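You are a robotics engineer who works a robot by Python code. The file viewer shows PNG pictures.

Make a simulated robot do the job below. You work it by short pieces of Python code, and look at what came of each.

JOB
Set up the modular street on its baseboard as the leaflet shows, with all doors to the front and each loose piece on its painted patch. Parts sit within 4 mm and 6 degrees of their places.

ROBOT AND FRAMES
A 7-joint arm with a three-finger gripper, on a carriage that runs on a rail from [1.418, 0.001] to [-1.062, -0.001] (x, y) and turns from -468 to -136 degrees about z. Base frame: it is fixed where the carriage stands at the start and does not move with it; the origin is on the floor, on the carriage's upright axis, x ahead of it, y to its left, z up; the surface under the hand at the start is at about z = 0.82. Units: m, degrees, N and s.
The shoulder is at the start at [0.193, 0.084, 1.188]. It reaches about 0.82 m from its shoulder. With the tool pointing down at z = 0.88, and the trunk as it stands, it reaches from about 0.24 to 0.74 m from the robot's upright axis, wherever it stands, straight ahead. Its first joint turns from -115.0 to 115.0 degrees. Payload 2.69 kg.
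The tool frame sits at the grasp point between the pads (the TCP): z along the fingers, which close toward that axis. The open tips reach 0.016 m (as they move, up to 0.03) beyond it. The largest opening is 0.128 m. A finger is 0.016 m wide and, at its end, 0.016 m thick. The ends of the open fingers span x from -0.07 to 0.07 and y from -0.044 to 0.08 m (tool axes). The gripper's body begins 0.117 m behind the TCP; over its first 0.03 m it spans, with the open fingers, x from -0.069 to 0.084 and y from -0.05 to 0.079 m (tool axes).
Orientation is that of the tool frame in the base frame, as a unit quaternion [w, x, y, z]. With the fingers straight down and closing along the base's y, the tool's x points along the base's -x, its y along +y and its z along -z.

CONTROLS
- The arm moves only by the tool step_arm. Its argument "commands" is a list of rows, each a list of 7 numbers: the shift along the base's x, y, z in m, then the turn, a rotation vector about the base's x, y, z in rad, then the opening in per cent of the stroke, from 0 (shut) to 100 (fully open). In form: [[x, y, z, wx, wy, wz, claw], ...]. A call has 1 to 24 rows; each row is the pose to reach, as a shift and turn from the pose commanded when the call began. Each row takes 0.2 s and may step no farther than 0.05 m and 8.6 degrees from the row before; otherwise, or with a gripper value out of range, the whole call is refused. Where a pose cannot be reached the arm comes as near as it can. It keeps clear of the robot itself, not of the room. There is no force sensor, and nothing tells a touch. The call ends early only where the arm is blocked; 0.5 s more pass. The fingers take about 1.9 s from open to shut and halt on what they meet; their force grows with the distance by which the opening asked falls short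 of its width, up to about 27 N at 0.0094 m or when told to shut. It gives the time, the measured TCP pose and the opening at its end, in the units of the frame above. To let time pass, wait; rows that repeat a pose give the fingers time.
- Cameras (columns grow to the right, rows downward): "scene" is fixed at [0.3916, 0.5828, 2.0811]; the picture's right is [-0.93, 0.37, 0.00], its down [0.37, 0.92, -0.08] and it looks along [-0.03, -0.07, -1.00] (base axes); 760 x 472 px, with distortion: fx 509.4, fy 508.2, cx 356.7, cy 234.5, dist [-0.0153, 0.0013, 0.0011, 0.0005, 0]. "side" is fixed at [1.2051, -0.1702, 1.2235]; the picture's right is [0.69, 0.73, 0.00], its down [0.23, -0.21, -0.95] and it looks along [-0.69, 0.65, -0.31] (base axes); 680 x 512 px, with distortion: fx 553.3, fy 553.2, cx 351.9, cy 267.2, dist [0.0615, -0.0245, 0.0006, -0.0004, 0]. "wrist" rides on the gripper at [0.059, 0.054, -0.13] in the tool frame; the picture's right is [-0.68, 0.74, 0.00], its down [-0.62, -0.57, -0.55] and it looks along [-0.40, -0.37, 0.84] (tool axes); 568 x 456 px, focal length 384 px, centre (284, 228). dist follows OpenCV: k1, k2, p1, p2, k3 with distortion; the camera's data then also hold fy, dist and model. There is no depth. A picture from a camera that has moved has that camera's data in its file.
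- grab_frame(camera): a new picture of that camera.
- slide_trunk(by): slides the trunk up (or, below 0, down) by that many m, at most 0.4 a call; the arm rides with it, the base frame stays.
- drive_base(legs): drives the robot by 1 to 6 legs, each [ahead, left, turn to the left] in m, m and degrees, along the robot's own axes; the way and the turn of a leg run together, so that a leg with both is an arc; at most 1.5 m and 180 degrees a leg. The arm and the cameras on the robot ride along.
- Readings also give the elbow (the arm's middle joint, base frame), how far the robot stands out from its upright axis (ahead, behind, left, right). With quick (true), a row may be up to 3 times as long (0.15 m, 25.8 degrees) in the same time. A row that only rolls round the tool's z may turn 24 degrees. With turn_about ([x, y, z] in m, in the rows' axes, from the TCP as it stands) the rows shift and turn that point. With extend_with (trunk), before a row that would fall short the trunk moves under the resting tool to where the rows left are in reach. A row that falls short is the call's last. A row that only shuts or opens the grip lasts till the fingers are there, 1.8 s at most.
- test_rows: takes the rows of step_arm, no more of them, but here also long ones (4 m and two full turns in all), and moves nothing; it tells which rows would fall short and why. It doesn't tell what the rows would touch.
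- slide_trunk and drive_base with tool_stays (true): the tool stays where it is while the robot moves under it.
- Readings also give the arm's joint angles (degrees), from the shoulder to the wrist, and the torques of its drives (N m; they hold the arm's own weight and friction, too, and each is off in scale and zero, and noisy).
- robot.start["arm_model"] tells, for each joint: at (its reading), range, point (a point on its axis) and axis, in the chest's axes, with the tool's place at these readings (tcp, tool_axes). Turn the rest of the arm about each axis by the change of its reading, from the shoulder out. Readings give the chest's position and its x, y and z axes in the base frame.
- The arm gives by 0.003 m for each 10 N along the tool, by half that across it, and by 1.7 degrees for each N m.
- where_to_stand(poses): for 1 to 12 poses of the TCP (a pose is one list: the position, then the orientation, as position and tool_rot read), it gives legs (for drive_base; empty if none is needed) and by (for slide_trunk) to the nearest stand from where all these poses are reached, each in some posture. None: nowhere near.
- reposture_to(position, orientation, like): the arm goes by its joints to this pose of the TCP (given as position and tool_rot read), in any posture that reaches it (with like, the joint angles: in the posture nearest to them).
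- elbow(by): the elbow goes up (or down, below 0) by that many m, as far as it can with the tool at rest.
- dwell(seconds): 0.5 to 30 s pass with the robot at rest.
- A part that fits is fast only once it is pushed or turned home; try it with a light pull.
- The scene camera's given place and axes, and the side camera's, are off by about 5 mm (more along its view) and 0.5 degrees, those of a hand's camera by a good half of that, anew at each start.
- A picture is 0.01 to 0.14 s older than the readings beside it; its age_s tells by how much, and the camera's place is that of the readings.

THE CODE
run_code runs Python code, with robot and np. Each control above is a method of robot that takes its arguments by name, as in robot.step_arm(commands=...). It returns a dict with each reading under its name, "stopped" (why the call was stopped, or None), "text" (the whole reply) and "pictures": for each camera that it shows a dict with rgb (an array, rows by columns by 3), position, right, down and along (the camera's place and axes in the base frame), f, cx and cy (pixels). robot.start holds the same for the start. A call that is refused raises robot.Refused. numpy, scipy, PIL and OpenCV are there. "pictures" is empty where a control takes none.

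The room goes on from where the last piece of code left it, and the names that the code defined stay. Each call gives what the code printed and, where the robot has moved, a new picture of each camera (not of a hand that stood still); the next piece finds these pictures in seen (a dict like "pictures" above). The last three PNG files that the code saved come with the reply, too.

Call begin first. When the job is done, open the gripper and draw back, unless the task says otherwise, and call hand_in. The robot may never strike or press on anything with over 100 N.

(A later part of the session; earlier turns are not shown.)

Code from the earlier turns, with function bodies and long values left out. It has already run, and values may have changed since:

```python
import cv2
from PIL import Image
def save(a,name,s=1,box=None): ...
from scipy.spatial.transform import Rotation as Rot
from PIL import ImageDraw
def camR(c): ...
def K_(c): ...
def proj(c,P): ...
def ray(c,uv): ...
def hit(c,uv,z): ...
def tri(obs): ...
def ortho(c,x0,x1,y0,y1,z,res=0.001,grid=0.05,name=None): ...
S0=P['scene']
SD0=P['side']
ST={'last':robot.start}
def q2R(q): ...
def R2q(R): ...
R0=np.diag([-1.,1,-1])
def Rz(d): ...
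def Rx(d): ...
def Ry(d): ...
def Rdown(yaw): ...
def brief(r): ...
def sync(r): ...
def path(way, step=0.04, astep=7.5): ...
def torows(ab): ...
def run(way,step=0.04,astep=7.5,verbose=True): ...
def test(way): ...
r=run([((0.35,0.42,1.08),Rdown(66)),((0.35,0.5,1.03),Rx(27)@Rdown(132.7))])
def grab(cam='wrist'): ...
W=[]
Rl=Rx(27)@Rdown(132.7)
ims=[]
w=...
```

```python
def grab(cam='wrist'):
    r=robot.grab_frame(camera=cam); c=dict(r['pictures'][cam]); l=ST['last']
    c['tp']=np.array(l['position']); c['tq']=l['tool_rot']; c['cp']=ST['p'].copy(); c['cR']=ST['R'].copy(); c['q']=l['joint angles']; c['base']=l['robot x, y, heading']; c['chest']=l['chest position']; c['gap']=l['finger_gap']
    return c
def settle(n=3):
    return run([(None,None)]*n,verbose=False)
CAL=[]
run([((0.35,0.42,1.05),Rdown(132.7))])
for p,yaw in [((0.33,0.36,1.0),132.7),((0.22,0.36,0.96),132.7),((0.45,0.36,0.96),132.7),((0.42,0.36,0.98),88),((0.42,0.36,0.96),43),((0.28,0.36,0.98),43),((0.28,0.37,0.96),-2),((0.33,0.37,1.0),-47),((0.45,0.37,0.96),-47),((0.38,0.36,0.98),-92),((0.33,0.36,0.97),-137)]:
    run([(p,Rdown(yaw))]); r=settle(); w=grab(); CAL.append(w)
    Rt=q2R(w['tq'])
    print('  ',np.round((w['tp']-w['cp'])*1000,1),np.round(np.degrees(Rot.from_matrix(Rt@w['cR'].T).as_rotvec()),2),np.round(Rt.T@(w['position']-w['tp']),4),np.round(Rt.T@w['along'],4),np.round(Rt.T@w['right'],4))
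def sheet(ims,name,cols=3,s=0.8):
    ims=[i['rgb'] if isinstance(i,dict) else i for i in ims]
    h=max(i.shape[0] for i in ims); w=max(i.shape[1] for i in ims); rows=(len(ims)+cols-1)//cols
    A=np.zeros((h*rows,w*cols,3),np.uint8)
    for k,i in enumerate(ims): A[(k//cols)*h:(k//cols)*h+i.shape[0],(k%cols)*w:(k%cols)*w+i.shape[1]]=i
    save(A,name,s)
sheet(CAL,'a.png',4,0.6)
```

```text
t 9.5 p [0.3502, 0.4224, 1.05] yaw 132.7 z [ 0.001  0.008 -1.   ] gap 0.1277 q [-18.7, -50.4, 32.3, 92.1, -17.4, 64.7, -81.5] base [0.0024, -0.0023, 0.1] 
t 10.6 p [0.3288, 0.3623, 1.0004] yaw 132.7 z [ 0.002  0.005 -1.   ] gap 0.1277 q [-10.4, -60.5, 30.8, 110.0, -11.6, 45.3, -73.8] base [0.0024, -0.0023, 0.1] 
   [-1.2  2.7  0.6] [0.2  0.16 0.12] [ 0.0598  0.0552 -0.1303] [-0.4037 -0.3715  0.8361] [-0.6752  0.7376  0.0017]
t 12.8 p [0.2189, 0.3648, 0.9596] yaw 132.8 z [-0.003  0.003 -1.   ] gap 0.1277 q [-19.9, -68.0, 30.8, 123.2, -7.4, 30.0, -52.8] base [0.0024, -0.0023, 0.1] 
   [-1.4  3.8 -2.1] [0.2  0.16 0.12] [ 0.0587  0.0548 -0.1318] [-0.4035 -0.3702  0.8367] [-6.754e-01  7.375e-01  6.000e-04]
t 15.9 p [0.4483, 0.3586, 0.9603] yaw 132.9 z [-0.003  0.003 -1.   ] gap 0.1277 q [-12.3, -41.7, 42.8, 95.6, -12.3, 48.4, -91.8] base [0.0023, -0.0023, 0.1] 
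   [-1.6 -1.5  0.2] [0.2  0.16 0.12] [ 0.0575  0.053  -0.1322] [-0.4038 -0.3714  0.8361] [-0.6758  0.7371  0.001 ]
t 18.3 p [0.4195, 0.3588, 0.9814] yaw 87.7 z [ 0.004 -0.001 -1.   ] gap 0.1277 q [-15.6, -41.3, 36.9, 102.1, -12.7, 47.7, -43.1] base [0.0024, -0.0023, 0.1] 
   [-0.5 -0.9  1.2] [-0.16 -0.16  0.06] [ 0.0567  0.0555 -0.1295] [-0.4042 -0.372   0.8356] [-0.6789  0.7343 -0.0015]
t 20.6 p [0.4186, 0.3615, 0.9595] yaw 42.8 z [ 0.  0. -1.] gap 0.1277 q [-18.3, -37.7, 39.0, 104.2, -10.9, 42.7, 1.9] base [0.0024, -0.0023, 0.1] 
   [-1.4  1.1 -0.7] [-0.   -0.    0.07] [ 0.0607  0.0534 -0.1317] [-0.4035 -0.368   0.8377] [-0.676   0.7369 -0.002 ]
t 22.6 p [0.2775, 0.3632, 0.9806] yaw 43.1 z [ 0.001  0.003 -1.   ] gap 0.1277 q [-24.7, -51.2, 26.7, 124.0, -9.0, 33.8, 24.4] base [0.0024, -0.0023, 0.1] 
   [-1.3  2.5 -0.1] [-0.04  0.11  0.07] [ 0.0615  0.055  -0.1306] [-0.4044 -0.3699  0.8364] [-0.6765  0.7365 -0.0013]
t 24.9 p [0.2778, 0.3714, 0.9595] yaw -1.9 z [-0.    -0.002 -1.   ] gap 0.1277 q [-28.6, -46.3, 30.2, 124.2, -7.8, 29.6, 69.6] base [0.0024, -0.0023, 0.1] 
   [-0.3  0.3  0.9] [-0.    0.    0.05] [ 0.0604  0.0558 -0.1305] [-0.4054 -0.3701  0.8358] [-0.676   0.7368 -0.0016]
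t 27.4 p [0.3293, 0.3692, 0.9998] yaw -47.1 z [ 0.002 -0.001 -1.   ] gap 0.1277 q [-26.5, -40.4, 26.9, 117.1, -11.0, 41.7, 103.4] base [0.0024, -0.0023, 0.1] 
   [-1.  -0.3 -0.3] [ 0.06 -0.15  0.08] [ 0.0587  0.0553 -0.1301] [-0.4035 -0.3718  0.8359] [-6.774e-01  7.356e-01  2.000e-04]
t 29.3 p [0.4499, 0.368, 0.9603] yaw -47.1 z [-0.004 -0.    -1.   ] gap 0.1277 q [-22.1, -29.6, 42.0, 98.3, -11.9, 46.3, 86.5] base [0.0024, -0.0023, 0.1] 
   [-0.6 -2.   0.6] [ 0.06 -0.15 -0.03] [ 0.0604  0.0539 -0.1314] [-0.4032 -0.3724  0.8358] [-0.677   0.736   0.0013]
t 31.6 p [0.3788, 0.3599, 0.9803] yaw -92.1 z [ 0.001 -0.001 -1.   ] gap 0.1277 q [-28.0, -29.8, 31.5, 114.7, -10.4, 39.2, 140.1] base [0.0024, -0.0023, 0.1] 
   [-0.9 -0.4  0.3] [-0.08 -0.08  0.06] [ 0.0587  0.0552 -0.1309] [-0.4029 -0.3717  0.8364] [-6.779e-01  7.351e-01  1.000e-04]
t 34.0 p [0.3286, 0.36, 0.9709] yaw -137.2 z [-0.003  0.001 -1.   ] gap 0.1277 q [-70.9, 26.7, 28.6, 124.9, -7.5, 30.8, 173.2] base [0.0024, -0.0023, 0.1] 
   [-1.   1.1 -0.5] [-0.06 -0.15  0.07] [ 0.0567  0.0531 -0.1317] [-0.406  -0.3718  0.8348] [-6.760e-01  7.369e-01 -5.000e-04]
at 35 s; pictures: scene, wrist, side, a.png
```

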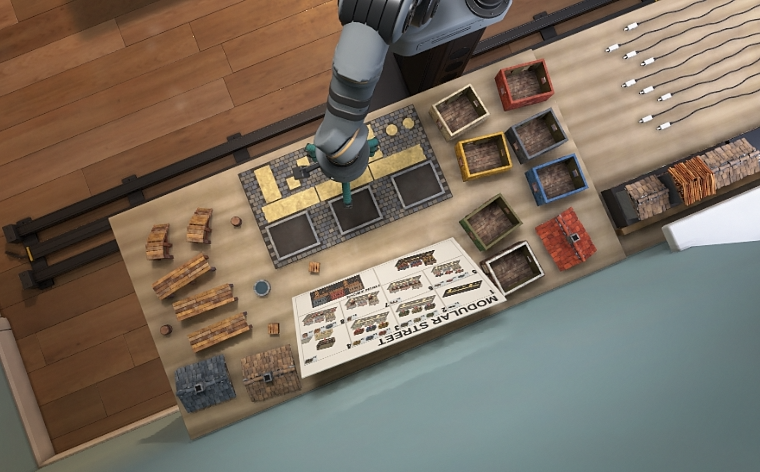

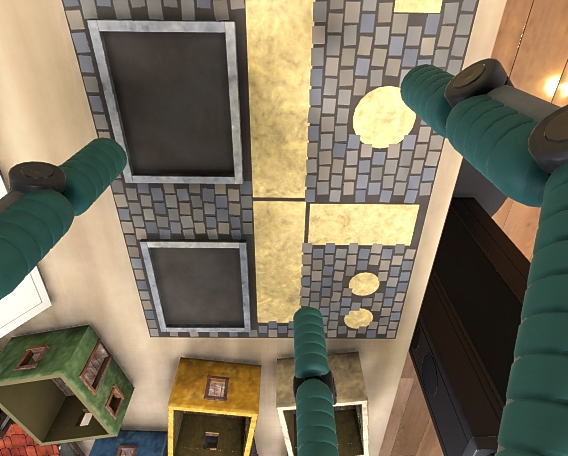

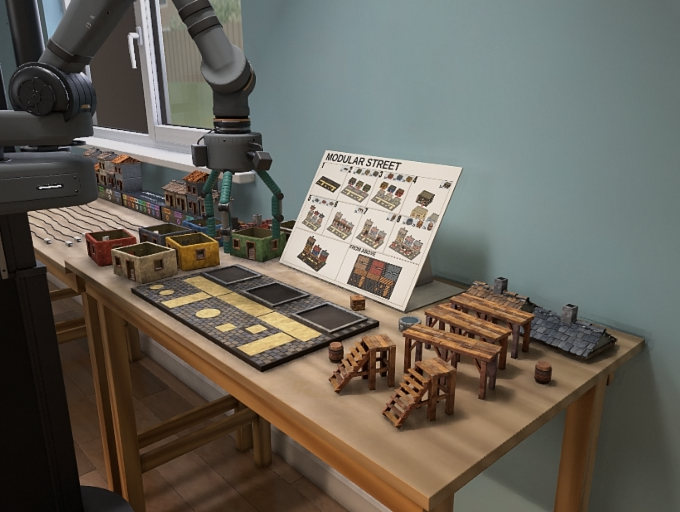

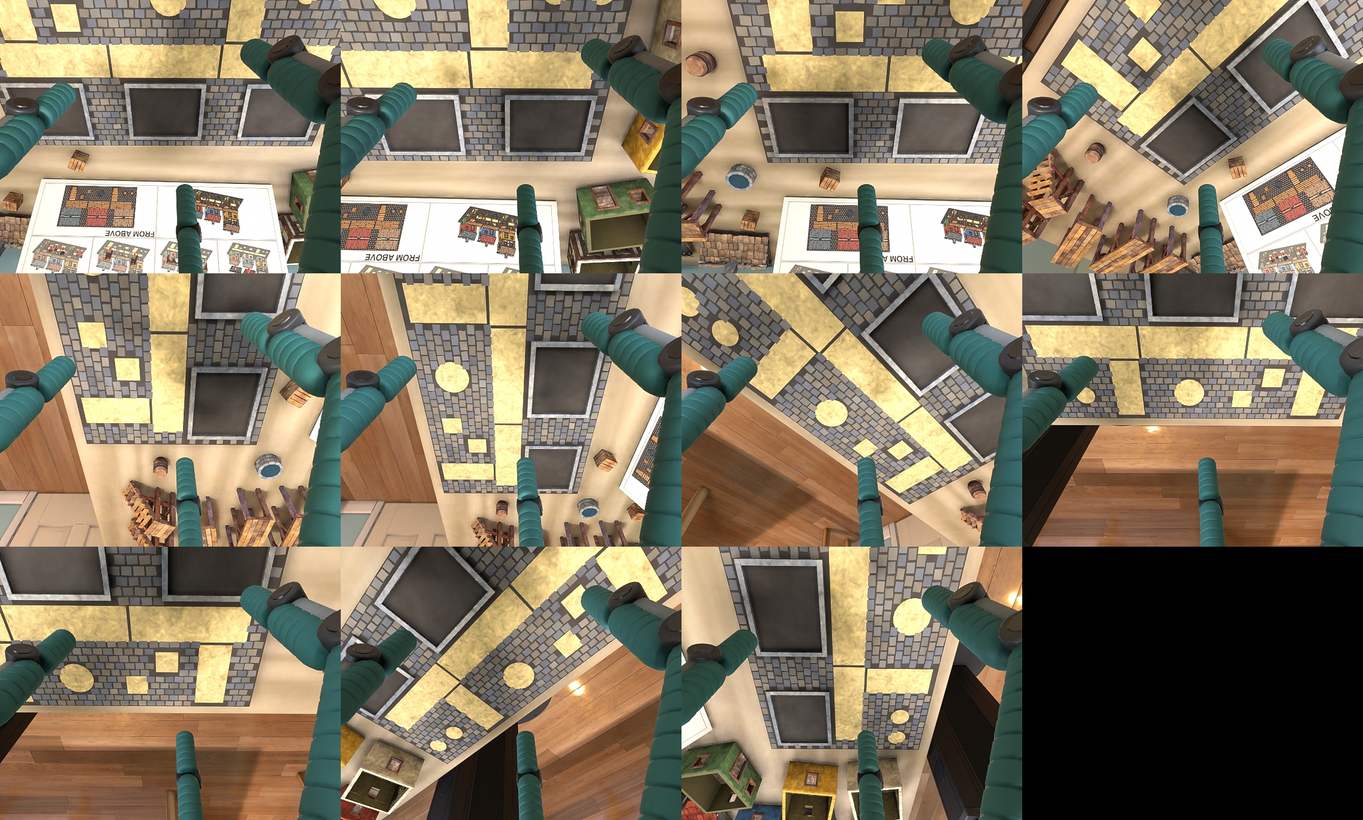

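```python
from scipy.optimize import least_squares
stack=np.stack([c['rgb'] for c in CAL]).astype(float)
sd=stack.std(0).mean(-1)
m=(cv2.GaussianBlur(sd,(0,0),2)<22).astype(np.uint8)
hs=cv2.cvtColor(np.median(stack,0).astype(np.uint8),cv2.COLOR_RGB2HSV)
FM=np.zeros((456,568),np.uint8)
cv2.fillPoly(FM,[np.array([(0,165),(55,155),(100,133),(128,140),(132,170),(80,220),(50,270),(0,305)]),np.array([(288,302),(328,302),(342,456),(290,456)]),np.array([(396,70),(420,58),(500,54),(568,95),(568,456),(494,456),(505,340),(530,215),(440,150),(398,110)])],1)
FM=cv2.dilate(FM,np.ones((9,9),np.uint8))
BX=(0.08,0.59,0.215,0.505); RES=0.0005
def orthom(c,z,box=BX,res=RES,fm=None):
    x0,x1,y0,y1=box
    xs=np.arange(x0,x1,res); ys=np.arange(y1,y0,-res); X,Y=np.meshgrid(xs,ys)
    u=proj(c,np.stack([X,Y,np.full_like(X,z)],-1)).astype(np.float32)
    im=cv2.remap(np.ascontiguousarray(c['rgb']),u[...,0],u[...,1],cv2.INTER_CUBIC)
    ok=np.ones(c['rgb'].shape[:2],np.uint8) if fm is None else (1-fm).astype(np.uint8)
    mk=cv2.remap(ok,u[...,0],u[...,1],cv2.INTER_NEAREST)
    return im,mk,u
def boardmask(box=BX,res=RES):
    x0,x1,y0,y1=box
    xs=np.arange(x0,x1,res); ys=np.arange(y1,y0,-res); X,Y=np.meshgrid(xs,ys)
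    m=(X>0.105)&(X<0.565)&(Y>0.24)&(Y<0.485)
    for cx in (0.166,0.335,0.503): m&=~((abs(X-cx)<0.063)&(Y>0.372))
    return m.astype(np.uint8)
BM=boardmask()
sift=cv2.SIFT_create(contrastThreshold=0.02)
F=[]
for c in CAL:
    im,mk,u=orthom(c,0.824,fm=FM); g=cv2.cvtColor(im,cv2.COLOR_RGB2GRAY)
    mk=cv2.erode(mk,np.ones((21,21),np.uint8))*BM
    pts=cv2.goodFeaturesToTrack(g,250,0.02,12,mask=mk)
    F.append((g,mk,u,pts.reshape(-1,2)))
def sub(u,p):
    return np.array([cv2.getRectSubPix(u[...,k].copy(),(1,1),(float(p[0]),float(p[1])))[0,0] for k in (0,1)])
def ncc(ga,gb,p,h=18,s=18):
    x,y=int(p[0]),int(p[1])
    if min(x,y)<h+s or x>=ga.shape[1]-h-s or y>=ga.shape[0]-h-s: return None
    r=cv2.matchTemplate(gb[y-h-s:y+h+s+1,x-h-s:x+h+s+1],ga[y-h:y+h+1,x-h:x+h+1],cv2.TM_CCOEFF_NORMED)
    j,i=np.unravel_index(r.argmax(),r.shape)
    if r[j,i]<0.8 or min(i,j)==0 or max(i,j)==2*s: return None
    dx=0.5*(r[j,i-1]-r[j,i+1])/(r[j,i-1]-2*r[j,i]+r[j,i+1]); dy=0.5*(r[j-1,i]-r[j+1,i])/(r[j-1,i]-2*r[j,i]+r[j+1,i])
    return np.array([x+i-s+dx,y+j-s+dy])
def o2w(p,z,box=BX,res=RES):
    p=np.asarray(p,float).reshape(-1,2); return np.c_[box[0]+p[:,0]*res,box[3]-p[:,1]*res,np.full(len(p),z)]
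MT=[]
for a in range(len(CAL)):
    for b in range(a+1,len(CAL)):
        A=[];B=[]
        for p in F[a][3]:
            if F[b][1][int(p[1]),int(p[0])]:
                q=ncc(F[a][0],F[b][0],p)
                if q is not None: A.append(np.floor(p));B.append(q)
        if len(A)<10: continue
        A=np.array(A);B=np.array(B)
        H,inl=cv2.findHomography(A,B,cv2.RANSAC,1.2); inl=inl.ravel()>0
        if inl.sum()<10: continue
        MT.append((a,b,proj(CAL[a],o2w(A[inl],0.824)),proj(CAL[b],o2w(B[inl],0.824))))
        print(a,b,len(A),inl.sum(),np.round(np.median(B[inl]-A[inl],0)*0.5,1),end=' | ')
```

```text
0 1 138 132 [ 2.5 -0.4] | 0 2 120 115 [-2.8 -2.6] | 0 3 110 110 [-0.3  1.7] | 0 4 88 88 [-1.7  7.7] | 0 5 183 177 [1.1 7.7] | 0 6 172 169 [-0.2  8.3] | 0 7 125 125 [-5.1  8.3] | 0 8 26 25 [3.  8.4] | 0 9 25 24 [3.5 5.1] | 0 10 31 30 [3.4 1.9] | 1 2 31 30 [-5.9 -2.2] | 1 3 14 14 [-2.8  1.9] | 1 4 17 16 [-4.2  8. ] | 1 5 117 117 [-1.6  7.9] | 1 6 138 138 [-3.3  8.6] | 1 7 85 85 [-7.5  8.5] | 1 8 15 15 [0.5 8.6] | 1 9 53 45 [1.  5.5] | 1 10 53 48 [0.9 2.2] | 2 3 149 146 [2.4 4.5] | 2 5 14 14 [-2.5  0.1] | 2 6 13 13 [-3.7  0.5] | 2 9 89 83 [-6.5  7.9] | 2 10 37 37 [-6.4  4.5] | 3 4 173 172 [-1.1  6.1] | 3 5 193 192 [1.8 6.2] | 3 6 155 154 [0.8 6.6] | 3 7 113 112 [-5.1  6.6] | 4 5 239 237 [2.9 0. ] | 4 6 212 208 [1.9 0.6] | 4 7 159 158 [-3.9  0.3] | 4 8 228 226 [-8.4  0.7] | 4 9 127 127 [-7.7 -2.4] | 4 10 34 34 [-7.8 -5.8] | 5 6 204 202 [-1.2  0.7] | 5 7 202 199 [-6.3  0.5] | 5 8 37 35 [1.9 0.6] | 5 9 58 48 [ 2.5 -2.4] | 5 10 43 34 [ 2.4 -5.8] | 6 7 172 170 [-5.  -0.3] | 6 8 32 32 [3.1 0. ] | 7 8 155 153 [-4.6  0.4] | 7 9 188 188 [-4.4 -2.9] | 7 10 118 116 [-4.9 -6.2] | 8 9 146 146 [ 0.7 -3.2] | 8 10 45 44 [ 0.7 -6.4] | 9 10 143 141 [-0.2 -3.2] |
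at 35 s; pictures: none, as the robot has not moved
```

```python
# nominal camera in tool
CT0=np.mean([q2R(c['tq']).T@(c['position']-c['tp']) for c in CAL],0)
CR0=Rot.from_matrix([q2R(c['tq']).T@camR(c).T for c in CAL]).mean().as_matrix()  # columns: cam axes in tool
print(CT0,CR0.T)
def toolpose_from_pic(c):
    Rt=camR(c).T@CR0.T; return c['position']-Rt@CT0,Rt
def mkcam(c,p,R,he):
    d=dict(c); Rc=R@Rot.from_rotvec(he[3:6]).as_matrix()@CR0
    d['position']=p+R@(CT0+he[:3]); d['right'],d['down'],d['along']=Rc.T
    if len(he)>6: d['f']=383.5+he[6]
    d['tpe']=p; d['tRe']=R
    return d
def prior(c):
    p1,R1=toolpose_from_pic(c)
    R=Rot.from_matrix([R1,q2R(c['tq']),c['cR']]).mean().as_matrix()
    return (p1+c['tp'])/2,R
PR=[prior(c) for c in CAL]
def cams_of(x):
    he=x[:7]; return [mkcam(c,PR[i][0]+x[8+6*i:11+6*i],Rot.from_rotvec(x[11+6*i:14+6*i]).as_matrix()@PR[i][1],he) for i,c in enumerate(CAL)]
def resid(x,MT):
    cs=cams_of(x); z=x[7]; out=[]
    for a,b,ua,ub in MT:
        out.append(((hit(cs[a],ua,z)-hit(cs[b],ub,z))[:,:2]/0.0003).ravel())
    d=x[8:].reshape(-1,6)
    out+= [(d[:,:3]/0.0006).ravel(),(d[:,3:]/0.0015).ravel(),x[:3]/0.004,x[3:6]/0.007,x[6:7]/0.5]
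    return np.concatenate(out)
good=[(0,1),(0,2),(0,3),(0,4),(0,5),(1,5),(2,3),(3,4),(3,5),(3,6),(3,7),(4,5),(4,6),(4,7),(5,6),(5,7),(6,7),(7,8),(7,9),(7,10),(8,9),(9,10),(4,9)]
x=np.zeros(8+6*len(CAL)); x[7]=0.824
M1=[(a,b,ua[::4],ub[::4]) for a,b,ua,ub in MT if (a,b) in good]
s=least_squares(resid,x,args=(M1,),loss='soft_l1',x_scale=0.001); x=s.x
print(np.round(x[:8],4),np.std(s.fun))
def rematch(cs,z):
    F=[];MT=[]
    for c in cs:
        im,mk,u=orthom(c,z,fm=FM); g=cv2.cvtColor(im,cv2.COLOR_RGB2GRAY)
        mk=cv2.erode(mk,np.ones((21,21),np.uint8))*BM
        F.append((g,mk,u,cv2.goodFeaturesToTrack(g,120,0.02,20,mask=mk).reshape(-1,2)))
    for a in range(len(cs)):
        for b in range(a+1,len(cs)):
            A=[];B=[]
            for p in F[a][3]:
                if F[b][1][int(p[1]),int(p[0])]:
                    q=ncc(F[a][0],F[b][0],p,14,5)
                    if q is not None: A.append(np.floor(p));B.append(q)
            if len(A)>=6: MT.append((a,b,proj(cs[a],o2w(A,z)),proj(cs[b],o2w(B,z))))
    return MT
M2=rematch(cams_of(x),x[7])
s=least_squares(resid,x,args=(M2,),loss='soft_l1',x_scale=0.001); x=s.x
print(np.round(x[:8],4),np.std(s.fun))
cov=np.linalg.inv(s.jac.T@s.jac); print('sd',np.round(np.sqrt(np.diag(cov))[:8],4))
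CS=cams_of(x); HE=x[:7].copy(); ZB=x[7]
for c,k in zip(CAL,CS):
    print(np.round((k['tpe']-c['cp'])*1e3,1),np.round((k['tpe']-c['tp'])*1e3,1),np.round((k['tpe']-toolpose_from_pic(c)[0])*1e3,1),np.round(np.degrees(Rot.from_matrix(k['tRe']@c['cR'].T).as_rotvec()),2))
acc=0;wt=0
for c in CS:
    im,mk,u=orthom(c,ZB,fm=FM); w_=cv2.GaussianBlur(cv2.erode(mk,np.ones((9,9),np.uint8)).astype(float),(0,0),2)*mk
    acc=acc+im*w_[...,None]; wt=wt+w_
MOS=(acc/np.maximum(wt,1e-6)[...,None]).astype(np.uint8)
save(MOS,'a.png',1.35)
```

```text
[ 0.05907024  0.05456945 -0.13097416] [[-6.76559966e-01  7.36387522e-01 -1.73564623e-04]
 [-6.15653653e-01 -5.65764365e-01 -5.48526447e-01]
 [-4.04026228e-01 -3.71004178e-01  8.36133187e-01]]
[-1.000e-04  3.100e-03 -1.000e-04 -2.200e-03  7.000e-04 -2.200e-03
  9.914e-01  8.309e-01] 0.269047514344201
[-3.0000e-04  2.9000e-03 -1.0000e-04 -1.9000e-03  7.0000e-04 -2.3000e-03
  1.0792e+00  8.3210e-01] 0.33354335177845973
sd [0.0003 0.0003 0.004  0.0005 0.0005 0.0027 0.1796 0.0041]
[-1.2  2.4 -0.1] [ 0.  -0.3 -0.7] [-0.1  0.6 -0. ] [0.12 0.06 0.12]
[-1.4  3.7 -0.8] [ 0.  -0.1  1.3] [ 0.5 -0.   0.6] [ 0.14 -0.03  0.12]
[-2.6 -0.8  0.5] [-1.   0.7  0.3] [-1.2 -1.4 -0.9] [0.14 0.09 0.14]
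[-1.4  0.4  0.3] [-0.9  1.3 -0.9] [-0.1 -1.2  0.5] [-0.05 -0.11 -0.05]
[-1.7  0.5  0. ] [-0.3 -0.6  0.7] [0.4 1.1 0.2] [0.08 0.11 0.07]
[-1.3  2.  -0.5] [-0.  -0.5 -0.4] [ 2.1  0.7 -0. ] [0.03 0.08 0.07]
[-0.7  0.2  0.2] [-0.4 -0.1 -0.7] [ 0.7 -1.4 -0.3] [ 0.01 -0.05  0.01]
[-0.8  0.   0.2] [0.2 0.3 0.5] [-0.5  0.2  1.3] [ 0.08 -0.09 -0.02]
[-1.9 -2.   1. ] [-1.3 -0.   0.4] [ 0.4 -0.5 -0.1] [ 0.05 -0.05 -0.03]
[-0.4 -0.4 -0.1] [ 0.5 -0.  -0.4] [-0.1  0.2 -0.3] [-0.08 -0.01 -0.02]
[-2.1  1.   0.1] [-1.1 -0.1  0.6] [ 2.   0.6 -0.3] [-0.06 -0.06  0.1 ]
at 35 s; pictures: a.png
```

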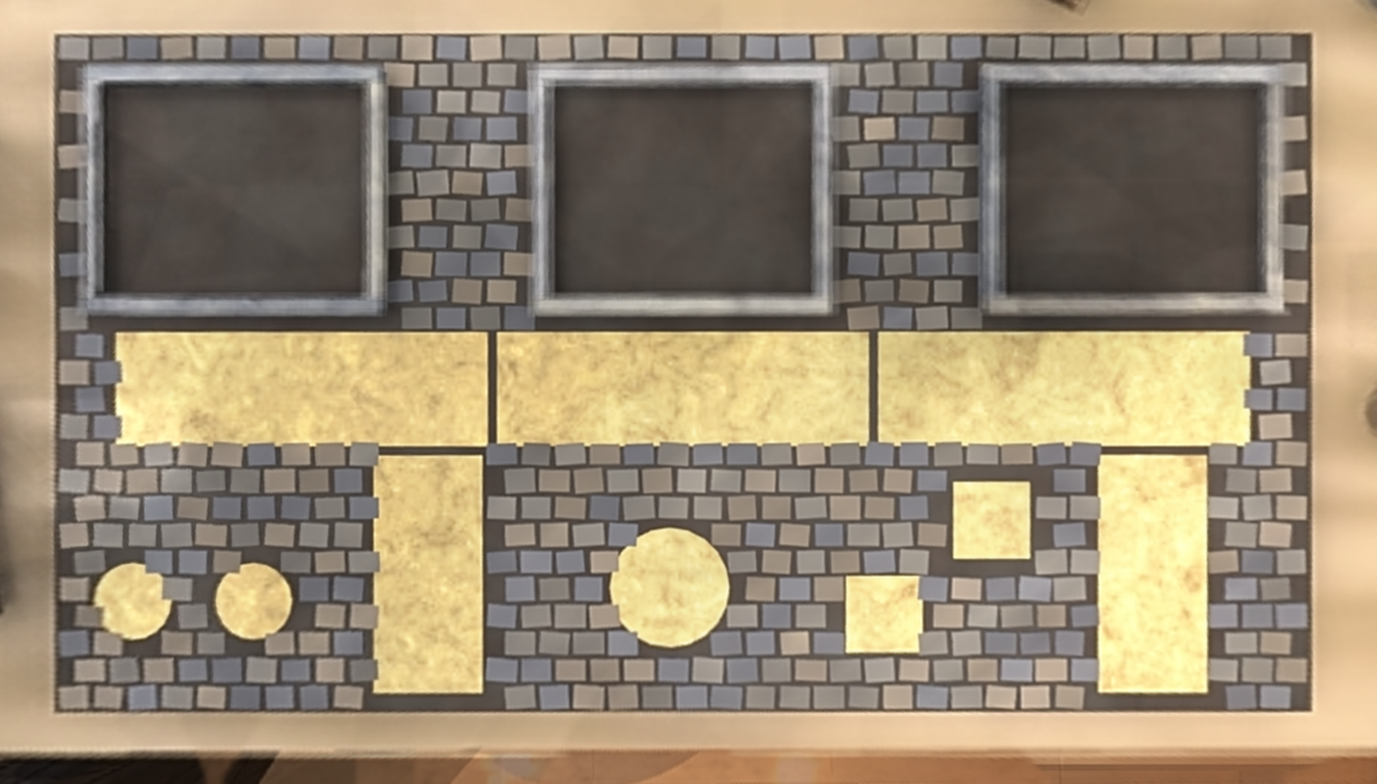

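```python
run([((0.36,0.37,1.02),Rdown(-60))])
for p,R in [((0.36,0.42,0.98),Rx(28)@Rdown(-47)),((0.42,0.38,0.98),Ry(-25)@Rdown(-10)),((0.30,0.38,0.98),Ry(28)@Rdown(43)),((0.42,0.36,0.97),Ry(-25)@Rdown(43)),((0.40,0.33,0.98),Rx(-25)@Rdown(132)),((0.25,0.35,0.97),Rx(-20)@Rdown(132)),((0.30,0.35,1.05),Rx(-10)@Rdown(132))]:
    run([(p,R)]); r=settle(); w=grab(); CAL.append(w)
PR=[prior(c) for c in CAL]
def resid(x,MT):
    cs=cams_of(x); z=x[7]; out=[]
    for a,b,ua,ub in MT:
        out.append(((proj(cs[b],hit(cs[a],ua,z))-ub)/0.7).ravel()); out.append(((proj(cs[a],hit(cs[b],ub,z))-ua)/0.7).ravel())
    d=x[8:].reshape(-1,6)
    out+= [(d[:,:3]/0.0006).ravel(),(d[:,3:]/0.0015).ravel(),x[:3]/0.004,x[3:6]/0.007,x[6:7]/0.1]
    return np.concatenate(out)
x=np.r_[x,np.zeros(6*7)]
s=least_squares(resid,x,args=(M2,),x_scale=0.001); x=s.x; print(np.round(x[:8],4))
def rematch(cs,z,sr=5):
    F=[];MT=[]
    for c in cs:
        im,mk,u=orthom(c,z,fm=FM); g=cv2.cvtColor(im,cv2.COLOR_RGB2GRAY)
        mk=cv2.erode(mk,np.ones((31,31),np.uint8))*BM
        F.append((g,mk,u,cv2.goodFeaturesToTrack(g,60,0.02,30,mask=mk).reshape(-1,2)))
    for a in range(len(cs)):
        for b in range(a+1,len(cs)):
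            A=[];B=[]
            for p in F[a][3]:
                if F[b][1][int(p[1]),int(p[0])]:
                    q=ncc(F[a][0],F[b][0],p,14,sr)
                    if q is not None: A.append(np.floor(p));B.append(q)
            if len(A)>=6: MT.append((a,b,proj(cs[a],o2w(A,z)),proj(cs[b],o2w(B,z))))
    return MT
for sr in (10,4):
    M2=rematch(cams_of(x),x[7],sr)
    s=least_squares(resid,x,args=(M2,),loss='soft_l1',x_scale=0.001,max_nfev=15); x=s.x
    print(np.round(x[:8],4),np.std(s.fun))
cov=np.linalg.inv(s.jac.T@s.jac); print('sd',np.round(np.sqrt(np.diag(cov))[:8],4))
CS=cams_of(x); HE=x[:7].copy(); ZB=x[7]
for c,k in zip(CAL,CS):
    print(np.round((k['tpe']-c['cp'])*1e3,1),np.round((k['tpe']-c['tp'])*1e3,1),np.round((k['tpe']-toolpose_from_pic(c)[0])*1e3,1),np.round(np.degrees(Rot.from_matrix(k['tRe']@c['cR'].T).as_rotvec()),2))
```

```text
t 37.3 p [0.3585, 0.3701, 1.0207] yaw -59.7 z [-0.001  0.003 -1.   ] gap 0.1277 q [-56.2, 7.6, 23.0, 117.6, -11.7, 45.9, 96.2] base [0.0024, -0.0023, 0.1] 
t 38.9 p [0.3583, 0.42, 0.9803] yaw -50.5 z [-0.002  0.468 -0.884] gap 0.1277 q [-43.6, -0.5, 28.3, 137.4, 100.1, 23.7, -18.3] base [0.0024, -0.0023, 0.1] 
t 41.6 p [0.4191, 0.3811, 0.9794] yaw -9.1 z [ 0.421  0.    -0.907] gap 0.1277 q [-100.0, 59.9, 37.1, 111.9, -60.5, 22.4, 94.9] base [0.0024, -0.0023, 0.1] 
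t 44.8 p [0.2993, 0.3807, 0.9805] yaw 39.7 z [-0.469 -0.006 -0.883] gap 0.1277 q [-45.5, -0.5, 41.1, 104.8, 5.4, 66.7, -32.4] base [0.0024, -0.0023, 0.1] 
t 47.7 p [0.4193, 0.3596, 0.9704] yaw 40.2 z [ 0.42   0.006 -0.908] gap 0.1277 q [-78.6, 34.6, 32.1, 128.4, -92.2, 19.4, 80.6] base [0.0024, -0.0023, 0.1] 
t 51.6 p [0.3987, 0.3309, 0.9811] yaw 129.5 z [-0.004 -0.425 -0.905] gap 0.1277 q [-46.8, -8.4, 44.9, 94.0, -36.3, 74.3, -88.1] base [0.0024, -0.0023, 0.1] 
t 53.6 p [0.2491, 0.3508, 0.9687] yaw 130.3 z [ 0.002 -0.345 -0.938] gap 0.1277 q [-55.1, -17.9, 35.3, 117.2, -22.7, 55.0, -67.2] base [0.0025, -0.0023, 0.1] 
t 55.5 p [0.2981, 0.3529, 1.0504] yaw 131.6 z [-0.004 -0.175 -0.985] gap 0.1277 q [-50.6, -12.8, 18.7, 117.3, -22.3, 62.3, -81.7] base [0.0024, -0.0023, 0.1] 
[-3.000e-04  3.000e-03 -1.000e-04 -2.000e-03  8.000e-04 -2.200e-03
  2.331e-01  8.310e-01]
[-5.000e-04  3.100e-03 -1.600e-03 -2.100e-03  1.200e-03 -9.000e-04
  4.275e-01  8.327e-01] 0.22074734677415372
[-5.000e-04  3.000e-03 -1.600e-03 -2.100e-03  1.200e-03 -1.000e-03
  4.064e-01  8.327e-01] 0.16681697582162597
sd [0.0003 0.0003 0.0007 0.0004 0.0004 0.0015 0.1955 0.0009]
[-1.1  2.4  0.1] [ 0.1 -0.3 -0.5] [-0.1  0.6  0.2] [0.16 0.08 0.14]
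[-1.8  3.8 -0.7] [-0.4  0.   1.4] [0.  0.1 0.7] [0.14 0.03 0.13]
[-2.  -0.9  0.5] [-0.4  0.6  0.3] [-0.6 -1.6 -0.9] [0.16 0.09 0.15]
[-1.1  0.2  0.4] [-0.6  1.1 -0.8] [ 0.1 -1.3  0.6] [-0.04 -0.13 -0.03]
[-1.6  0.5  0. ] [-0.2 -0.6  0.7] [0.6 1.  0.2] [0.08 0.09 0.08]
[-1.8  2.1 -0.4] [-0.5 -0.4 -0.3] [1.6 0.7 0.1] [0.04 0.08 0.08]
[-1.2  0.5  0.2] [-0.9  0.2 -0.7] [ 0.2 -1.2 -0.3] [-0.02 -0.06  0.01]
[-1.1  0.3  0.3] [-0.1  0.6  0.6] [-0.7  0.4  1.4] [ 0.07 -0.1  -0.01]
[-1.6 -1.9  1. ] [-1.   0.1  0.4] [ 0.7 -0.3 -0.1] [ 0.02 -0.09 -0.01]
[-0.4 -0.2  0. ] [ 0.5  0.2 -0.3] [-0.   0.4 -0.1] [-0.1  -0.03  0.01]
[-2.   1.2  0.2] [-1.   0.1  0.7] [ 2.   0.8 -0.2] [-0.06 -0.04  0.11]
[-1.  -0.1  0.3] [ 0.5  0.3 -0.2] [-0.1 -0.2 -1.2] [ 0.05  0.11 -0.06]
[-1.   0.5  0.1] [-0.1 -0.2  0.9] [ 0.1 -0.1  0.9] [-0.23 -0.   -0.03]
[-0.7  0.3  0.6] [ 0.2 -1.1  0.5] [1.1 0.3 1. ] [-0.13  0.1  -0.02]
[-1.1 -0.4  0.9] [-0.1  0.4 -0.1] [ 0.4 -0.5 -0.1] [ 0.17 -0.06  0.03]
[-1.6 -0.   0.5] [-0.4 -0.5 -0.6] [ 0.7 -0.1 -0.2] [-0.06  0.18 -0.05]
[-2.2  1.1 -1.1] [-0.8 -0.2  0.3] [-0.9  0.2 -0.7] [-0.23 -0.03  0.14]
[-2.   1.6 -0.6] [ 0.2 -0.8 -1.1] [-0.4  1.  -0.3] [-0.18 -0.01 -0.08]
at 56 s; pictures: scene, wrist, side
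```

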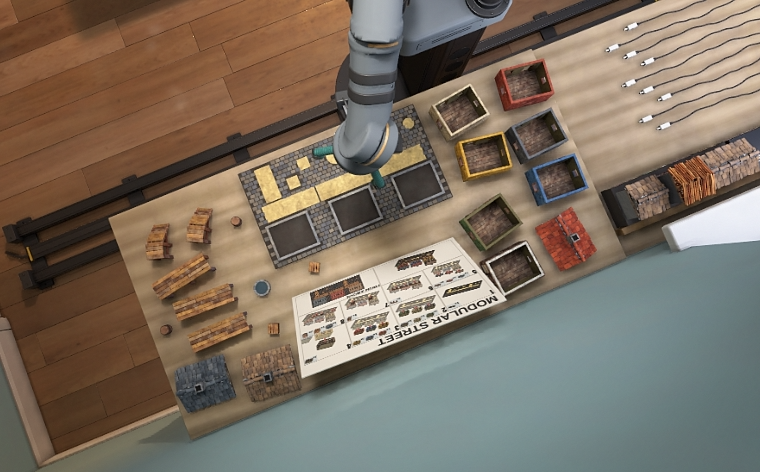

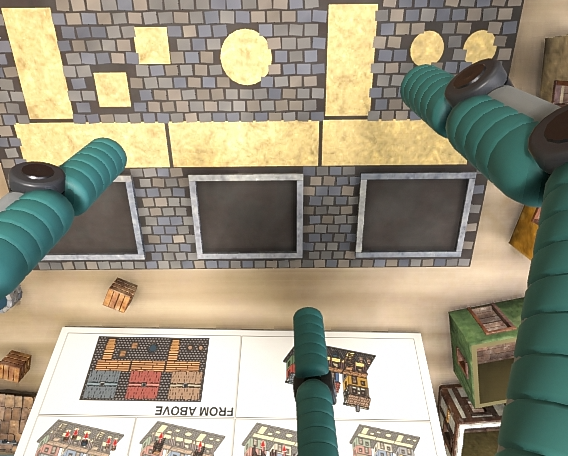

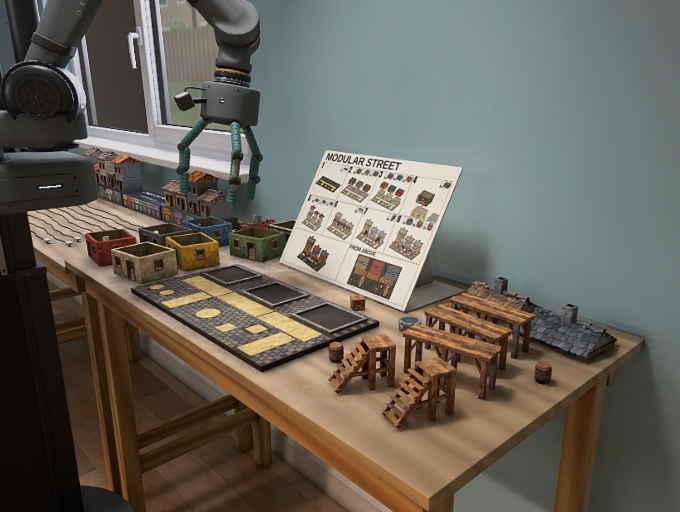

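```python
acc=0;wt=0
for c in CS:
    im,mk,u=orthom(c,ZB,fm=FM); w_=cv2.GaussianBlur(cv2.erode(mk,np.ones((9,9),np.uint8)).astype(float),(0,0),2)*mk
    J=np.abs(np.gradient(u[...,0],axis=1)*np.gradient(u[...,1],axis=0)-np.gradient(u[...,0],axis=0)*np.gradient(u[...,1],axis=1)); w_=w_*np.minimum(J,2)**2
    acc=acc+im*w_[...,None]; wt=wt+w_
MOS=(acc/np.maximum(wt,1e-6)[...,None]).astype(np.uint8)
MG=cv2.cvtColor(MOS,cv2.COLOR_RGB2GRAY)
yel=((MOS[...,0].astype(int)>170)&(MOS[...,1].astype(int)-MOS[...,2]>45)).astype(np.uint8)
yel[:, :45]=0; yel[:,975:]=0; yel[:30]=0; yel[525:]=0
n,lab,st,cen=cv2.connectedComponentsWithStats(cv2.morphologyEx(yel,cv2.MORPH_OPEN,np.ones((5,5))))
for i in range(1,n):
    if st[i,4]>500:
        pts=np.argwhere(lab==i)[:,::-1].astype(np.float32); rr=cv2.minAreaRect(pts); cc=cv2.minEnclosingCircle(pts)
        print(np.round(o2w(rr[0],ZB)[0,:2],4),np.round((np.array(rr[1])+1)*RES,4),round(rr[2],2),'circ',np.round(o2w(cc[0],ZB)[0,:2],4),round(cc[1]*RES,4))
def draw(c,segs,name=None,s=2,box=None,col=(0,255,0),ret=False):
    im=Image.fromarray(c['rgb']); 
    if box is None: box=(0,0,im.width,im.height)
    im=im.crop(box); im=im.resize((int(im.width*s),int(im.height*s)),Image.LANCZOS); D=ImageDraw.Draw(im)
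    for sg in segs:
        cl=col
        if isinstance(sg,tuple): sg,cl=sg
        u=(proj(c,np.array(sg,float).reshape(-1,3))+0.5-np.array(box[:2]))*s-0.5
        if np.abs(u).max()>8000: continue
        if len(u)==1: D.ellipse([u[0,0]-2,u[0,1]-2,u[0,0]+2,u[0,1]+2],outline=cl)
        else: D.line([tuple(a) for a in u],fill=cl,width=1)
    if name: im.save(name)
    return np.array(im)
# frames: triangulate outer top corners by overlay
def rect(cx,cy,lx,ly,z,yaw=0):
    p=np.array([[-1,-1,0],[1,-1,0],[1,1,0],[-1,1,0],[-1,-1,0]])*[lx/2,ly/2,0]
    return p@Rz(yaw).T+[cx,cy,z]
# sharpest height of the frames
for dz in (0,0.001,0.002,0.003,0.004,0.005,0.006):
    ims=[];mks=[]
    for c in CS:
        im,mk,u=orthom(c,ZB+dz,fm=FM); ims.append(cv2.cvtColor(im,cv2.COLOR_RGB2GRAY).astype(float)); mks.append(mk)
    ims=np.array(ims);mks=np.array(mks); mean=(ims*mks).sum(0)/np.maximum(mks.sum(0),1)
    gy,gx=np.gradient(mean); reg=np.hypot(gx,gy)[55:228,402:610]
    print(dz,round((reg**2).mean(),2))
    if dz==0.003: save(mean[20:260,380:980],'a.png',2.3)
```

```text
[0.1908 0.3612] [0.042 0.138] 90.0 circ [0.1908 0.3615] 0.0715
[0.3325 0.3612] [0.042  0.1385] 90.0 circ [0.3325 0.3615] 0.0714
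[0.4745 0.361 ] [0.0425 0.1385] 90.0 circ [0.4746 0.3616] 0.0715
[0.5075 0.2923] [0.0405 0.089 ] 0.0 circ [0.5078 0.2921] 0.0477
[0.2377 0.2923] [0.04  0.088] 0.0 circ [0.2381 0.2922] 0.0475
[0.4475 0.3123] [0.028  0.0285] 90.0 circ [0.4475 0.312 ] 0.0191
[0.3275 0.2872] [0.044  0.0435] 90.0 circ [0.3276 0.2873] 0.022
[0.1279 0.2823] [0.0283 0.0261] 69.44 circ [0.1278 0.2822] 0.014
[0.1728 0.2825] [0.0275 0.028 ] 90.0 circ [0.1729 0.2823] 0.014
[0.4075 0.2775] [0.0285 0.0285] 90.0 circ [0.4068 0.2772] 0.0188
0 35.8
0.001 43.82
0.002 56.22
0.003 76.58
0.004 104.02
0.005 116.59
0.006 97.38
at 56 s; pictures: a.png
```

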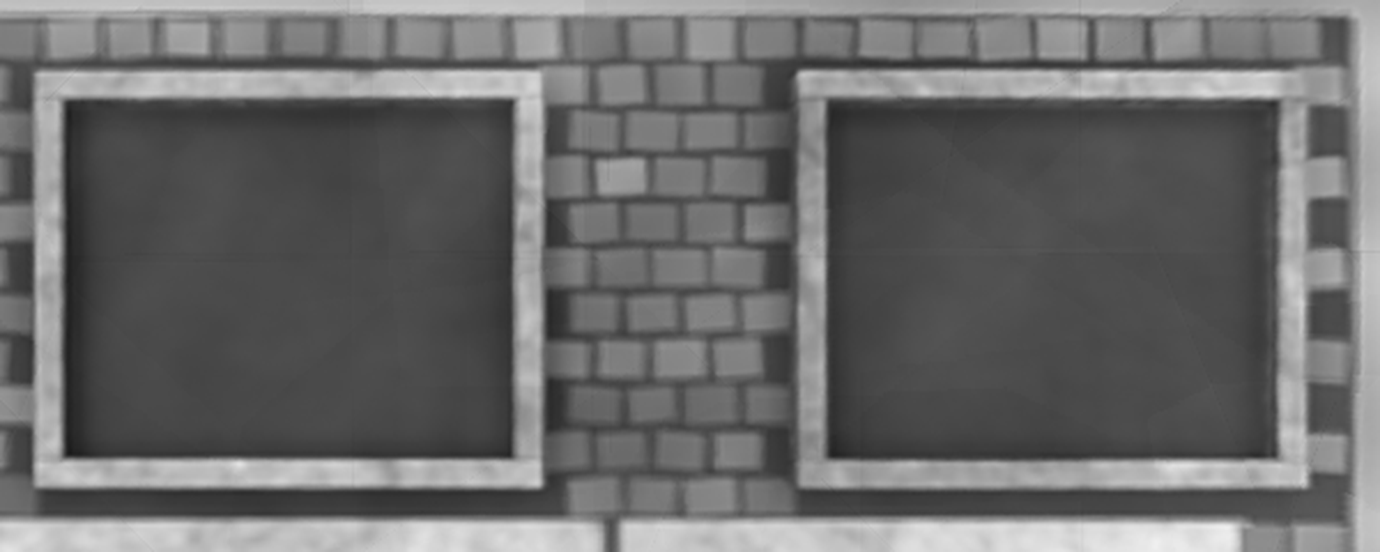

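```python
PLOT=[np.array([xx,0.4343]) for xx in (0.1667,0.3327,0.4987)]
def adj(c,d):
    k=dict(c); Rc=Rot.from_rotvec(d[3:6]).as_matrix()@camR(c).T
    k['position']=c['position']+d[:3]; k['right'],k['down'],k['along']=Rc.T; return k
BM2=BM.copy()
REFP=cv2.goodFeaturesToTrack(MG,350,0.02,14,mask=BM).reshape(-1,2)
def board_matches(c,blur=0,h=16,sr=10,fm=None,thr=0.8):
    im,mk,u=orthom(c,ZB,fm=fm); g=cv2.cvtColor(im,cv2.COLOR_RGB2GRAY)
    mk=cv2.erode(mk,np.ones((2*h+1,2*h+1),np.uint8))
    ref=cv2.GaussianBlur(MG,(0,0),blur) if blur else MG
    A=[];B=[]
    for p in REFP:
        if mk[int(p[1]),int(p[0])]:
            q=ncc(ref,g,p,h,sr)
            if q is not None: A.append(np.floor(p));B.append(q)
    if len(A)<6: return None,None
    return o2w(A,ZB),proj(c,o2w(B,ZB))
def fitfixed(c,blur,h,extra=[]):
    k=c
    for sr in (24,6,4):
        Pw,uv=board_matches(k,blur,h,sr)
        def f(d):
            kk=adj(c,d); return np.r_[((proj(kk,Pw)-uv)/0.3).ravel(),d[:3]/0.006,d[3:]/0.009]
        s=least_squares(f,np.zeros(6),loss='soft_l1',x_scale=0.001); k=adj(c,s.x)
        print(len(Pw),np.round(s.x,4),np.round(np.median(np.abs(proj(k,Pw)-uv)),2))
    return k
SC=fitfixed(S0,2.0,26); SD=fitfixed(SD0,3.0,26)
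def fixed(cam,rgb=None):
    k=dict(SC if cam=='scene' else SD); k['rgb']=robot.grab_frame(camera=cam)['pictures'][cam]['rgb'] if rgb is None else rgb; return k
for a,b in [((276,268),(379,321)),((413,104),(131.5,288))]:
    print(tri([(SC,a),(SD,b)]))
def wcam(c):
    p,R=prior(c); return mkcam(c,p,R,HE)
def localize(c,fm=FM,verbose=True):
    p0,R0_=prior(c); k=mkcam(c,p0,R0_,HE); k['loc']=0
    for sr in (9,3):
        Pw,uv=board_matches(k,0.5,14,sr,fm)
        if Pw is None or len(Pw)<10:
            if verbose: print('no board fix')
            return k
        def f(d):
            kk=mkcam(c,p0+d[:3],Rot.from_rotvec(d[3:]).as_matrix()@R0_,HE); return np.r_[((proj(kk,Pw)-uv)/0.4).ravel(),d[:3]/0.001,d[3:]/0.0015]
        s=least_squares(f,np.zeros(6),loss='soft_l1',x_scale=0.001); d=s.x
        s=least_squares(f,d,loss='cauchy',x_scale=0.001); d=s.x
        k=mkcam(c,p0+d[:3],Rot.from_rotvec(d[3:]).as_matrix()@R0_,HE); k['loc']=len(Pw)
    if verbose: print('fix n',len(Pw),'res %.2f'%np.median(np.abs(proj(k,Pw)-uv)),'d(prior)',np.round(d[:3]*1e3,1),np.round(np.degrees(d[3:]),2),'d(cmd)',np.round((k['tpe']-c['cp'])*1e3,1))
    return k
for c in CAL[:3]: localize(c)
segs=[rect(p[0],p[1],0.11,0.09,ZB+0.005) for p in PLOT]+[rect(p[0],p[1],0.098,0.078,ZB+0.005) for p in PLOT]
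draw(SD,segs,'a.png',4,(120,240,400,380)); draw(CS[-1],segs,'b.png',2.4,(0,120,568,300))
ortho(SC,-0.28,0.15,0.2,0.8,0.885,0.0006,0.05,'c.png');
```

```text
322 [-0.001  -0.0008 -0.0091  0.0023  0.0005 -0.0061] 0.03
320 [-0.0006 -0.0007 -0.0093  0.0021  0.0009 -0.0062] 0.03
320 [-0.0006 -0.0007 -0.0093  0.0022  0.0009 -0.0062] 0.03
30 [-0.0131  0.0002  0.0021  0.0041 -0.0066 -0.0118] 0.97
17 [-0.0171 -0.0053  0.007   0.0039 -0.0113 -0.0172] 0.15
16 [-0.0153 -0.0073  0.0052  0.0076 -0.0105 -0.0169] 0.13
(array([0.56821686, 0.49592073, 0.82714203]), [array([-0.8,  1.6]), array([-2.4,  0. ])])
(array([0.09964906, 0.24754944, 0.82602001]), [array([-0.4,  2.9]), array([-3.7, -0.8])])
fix n 137 res 0.04 d(prior) [-0.1  0.1 -0.2] [ 0.02 -0.01  0.02] d(cmd) [-1.2  2.4  0.1]
fix n 104 res 0.04 d(prior) [-0.2  0.1  1.1] [ 0.03 -0.05  0.03] d(cmd) [-1.8  3.8 -0.6]
fix n 86 res 0.04 d(prior) [-0.5 -0.5 -0.2] [ 0.02 -0.01  0.04] d(cmd) [-2.1 -0.9  0.6]
at 56 s; pictures: a.png, b.png, c.png
```

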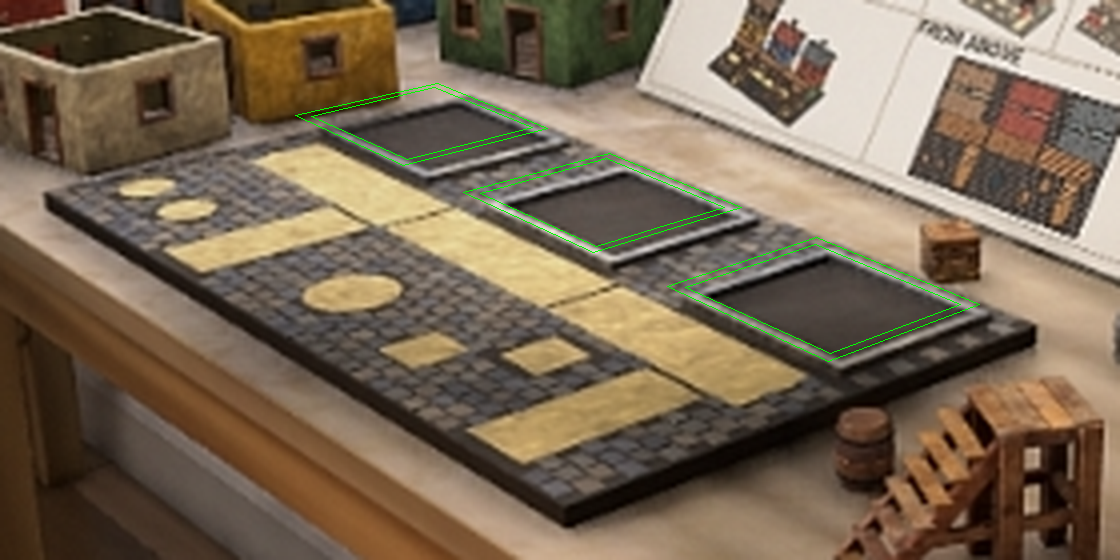

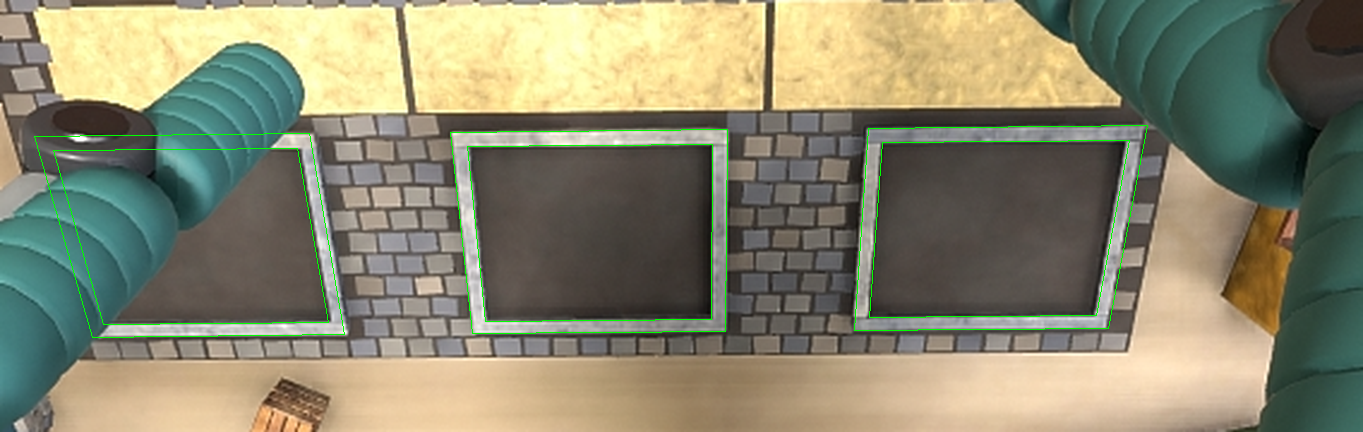

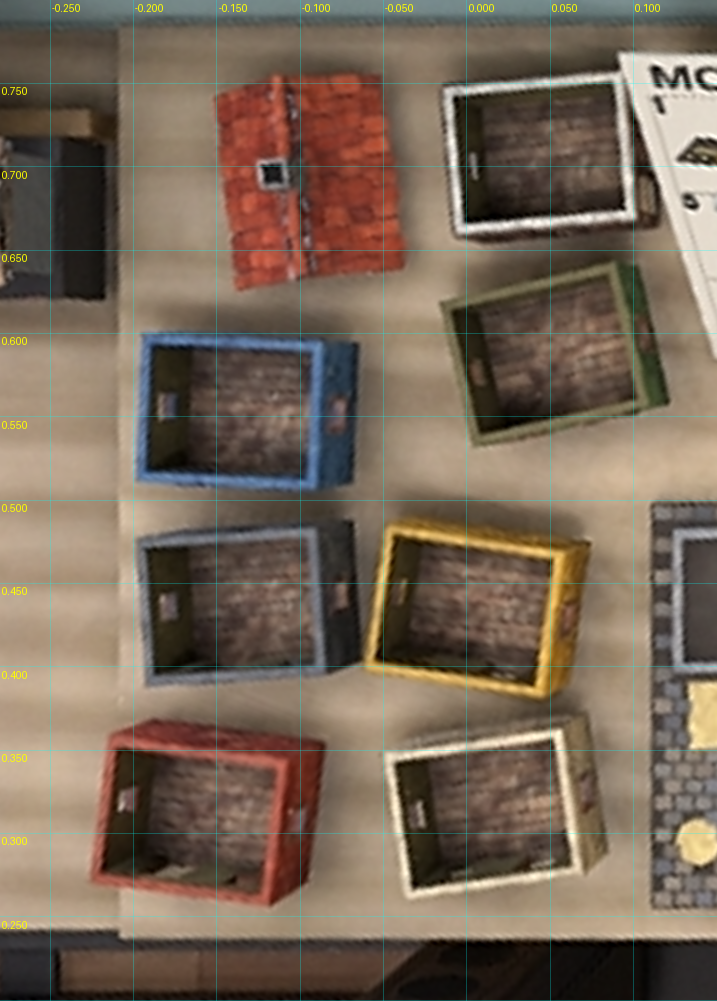

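```python
def uc(X,Y,box,s): return np.array([(X+0.5)/s-0.5+box[0],(Y+0.5)/s-0.5+box[1]])
L=[((0.1004,0.2413,ZB),(45,193)),((0.5655,0.2413,ZB),(568,507)),((0.5655,0.4924,ZB),(1036,324)),((0.3275,0.2872,ZB),(353,293)),((0.1279,0.2823,ZB),(146,188)),((0.1728,0.2824,ZB),(185,210)),((0.4075,0.2775,ZB),(425,351)),((0.4475,0.3123,ZB),(545,355)),((0.5537,0.4793,ZB+.005),(988,312)),((0.3877,0.4793,ZB+.005),(758,219))]
Pw=np.array([a for a,b in L]); uv=np.array([uc(*b,(120,240),4) for a,b in L])
s=least_squares(lambda d:np.r_[((proj(adj(SD0,d),Pw)-uv)/0.4).ravel(),d[:3]/0.006,d[3:]/0.009],np.zeros(6),loss='soft_l1',x_scale=0.001)
print(np.round(s.x,4),np.round(proj(adj(SD0,s.x),Pw)-uv,1)); k=adj(SD0,s.x)
for it in range(2):
    Pw2,uv2=board_matches(k,3.0,26,6); 
    s=least_squares(lambda d:np.r_[((proj(adj(SD0,d),Pw2)-uv2)/0.3).ravel(),d[:3]/0.006,d[3:]/0.009],s.x,loss='soft_l1',x_scale=0.001); k=adj(SD0,s.x)
    print(len(Pw2),np.round(s.x,4),np.median(np.abs(proj(k,Pw2)-uv2)))
SD=k
draw(SD,segs,'a.png',4,(120,240,400,380))
ZT=0.8247
run([((0.30,0.38,1.06),Rdown(150))])
r=robot.drive_base(legs=[[0,0,75]],tool_stays=True); print(r['text']); sync(r)
```

```text
[-0.0068 -0.0041  0.0048  0.0064 -0.0012 -0.0039] [[-0.1  0. ]
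 [-0.6 -0.4]
 [-0.8 -0.2]
 [-0.4  0.1]
 [-0.  -0. ]
 [ 0.3  0. ]
 [ 0.2  0.1]
 [ 0.3  0.4]
 [ 1.4  0.3]
 [ 0.1 -0.4]]
225 [-0.0042 -0.0038  0.0027  0.0086 -0.0002 -0.0018] 0.04931903555271333
225 [-0.0042 -0.0037  0.0026  0.0086 -0.0001 -0.0017] 0.04673215066779335
t 57.4 p [0.3008, 0.3817, 1.0595] yaw 150.0 z [ 0.001 -0.002 -1.   ] gap 0.1277 q [-46.6, -17.3, 14.7, 119.6, -14.3, 53.4, -100.2] base [0.0024, -0.0023, 0.1] 
t: 68.3
position: [0.297, 0.383, 1.0579]
tool_rot: [0.002, 0.967, -0.254, -0.002]
finger_gap: 0.1277
joint angles: [18.0, 13.1, 11.2, 125.2, -13.3, 51.1, -119.9]
joint torques: [-0.17, -0.56, -8.84, -6.17, 0.05, 0.04, 0.05]
elbow: [0.1629, 0.254, 1.4848]
trunk travel left (down, up): [-0.825, 0.165]
robot x, y, heading: [-0.001, -0.0004, 75.3]
stands out: [0.533, 0.442, 1.261, 1.606]
chest position: [0.0001, -0.0, 1.2089]
chest axes: [[0.2541, 0.9672, 0.0], [-0.9672, 0.2541, 0.0], [0.0001, 0.0, 1.0]]
at 68 s; pictures: scene, wrist, side, a.png
```

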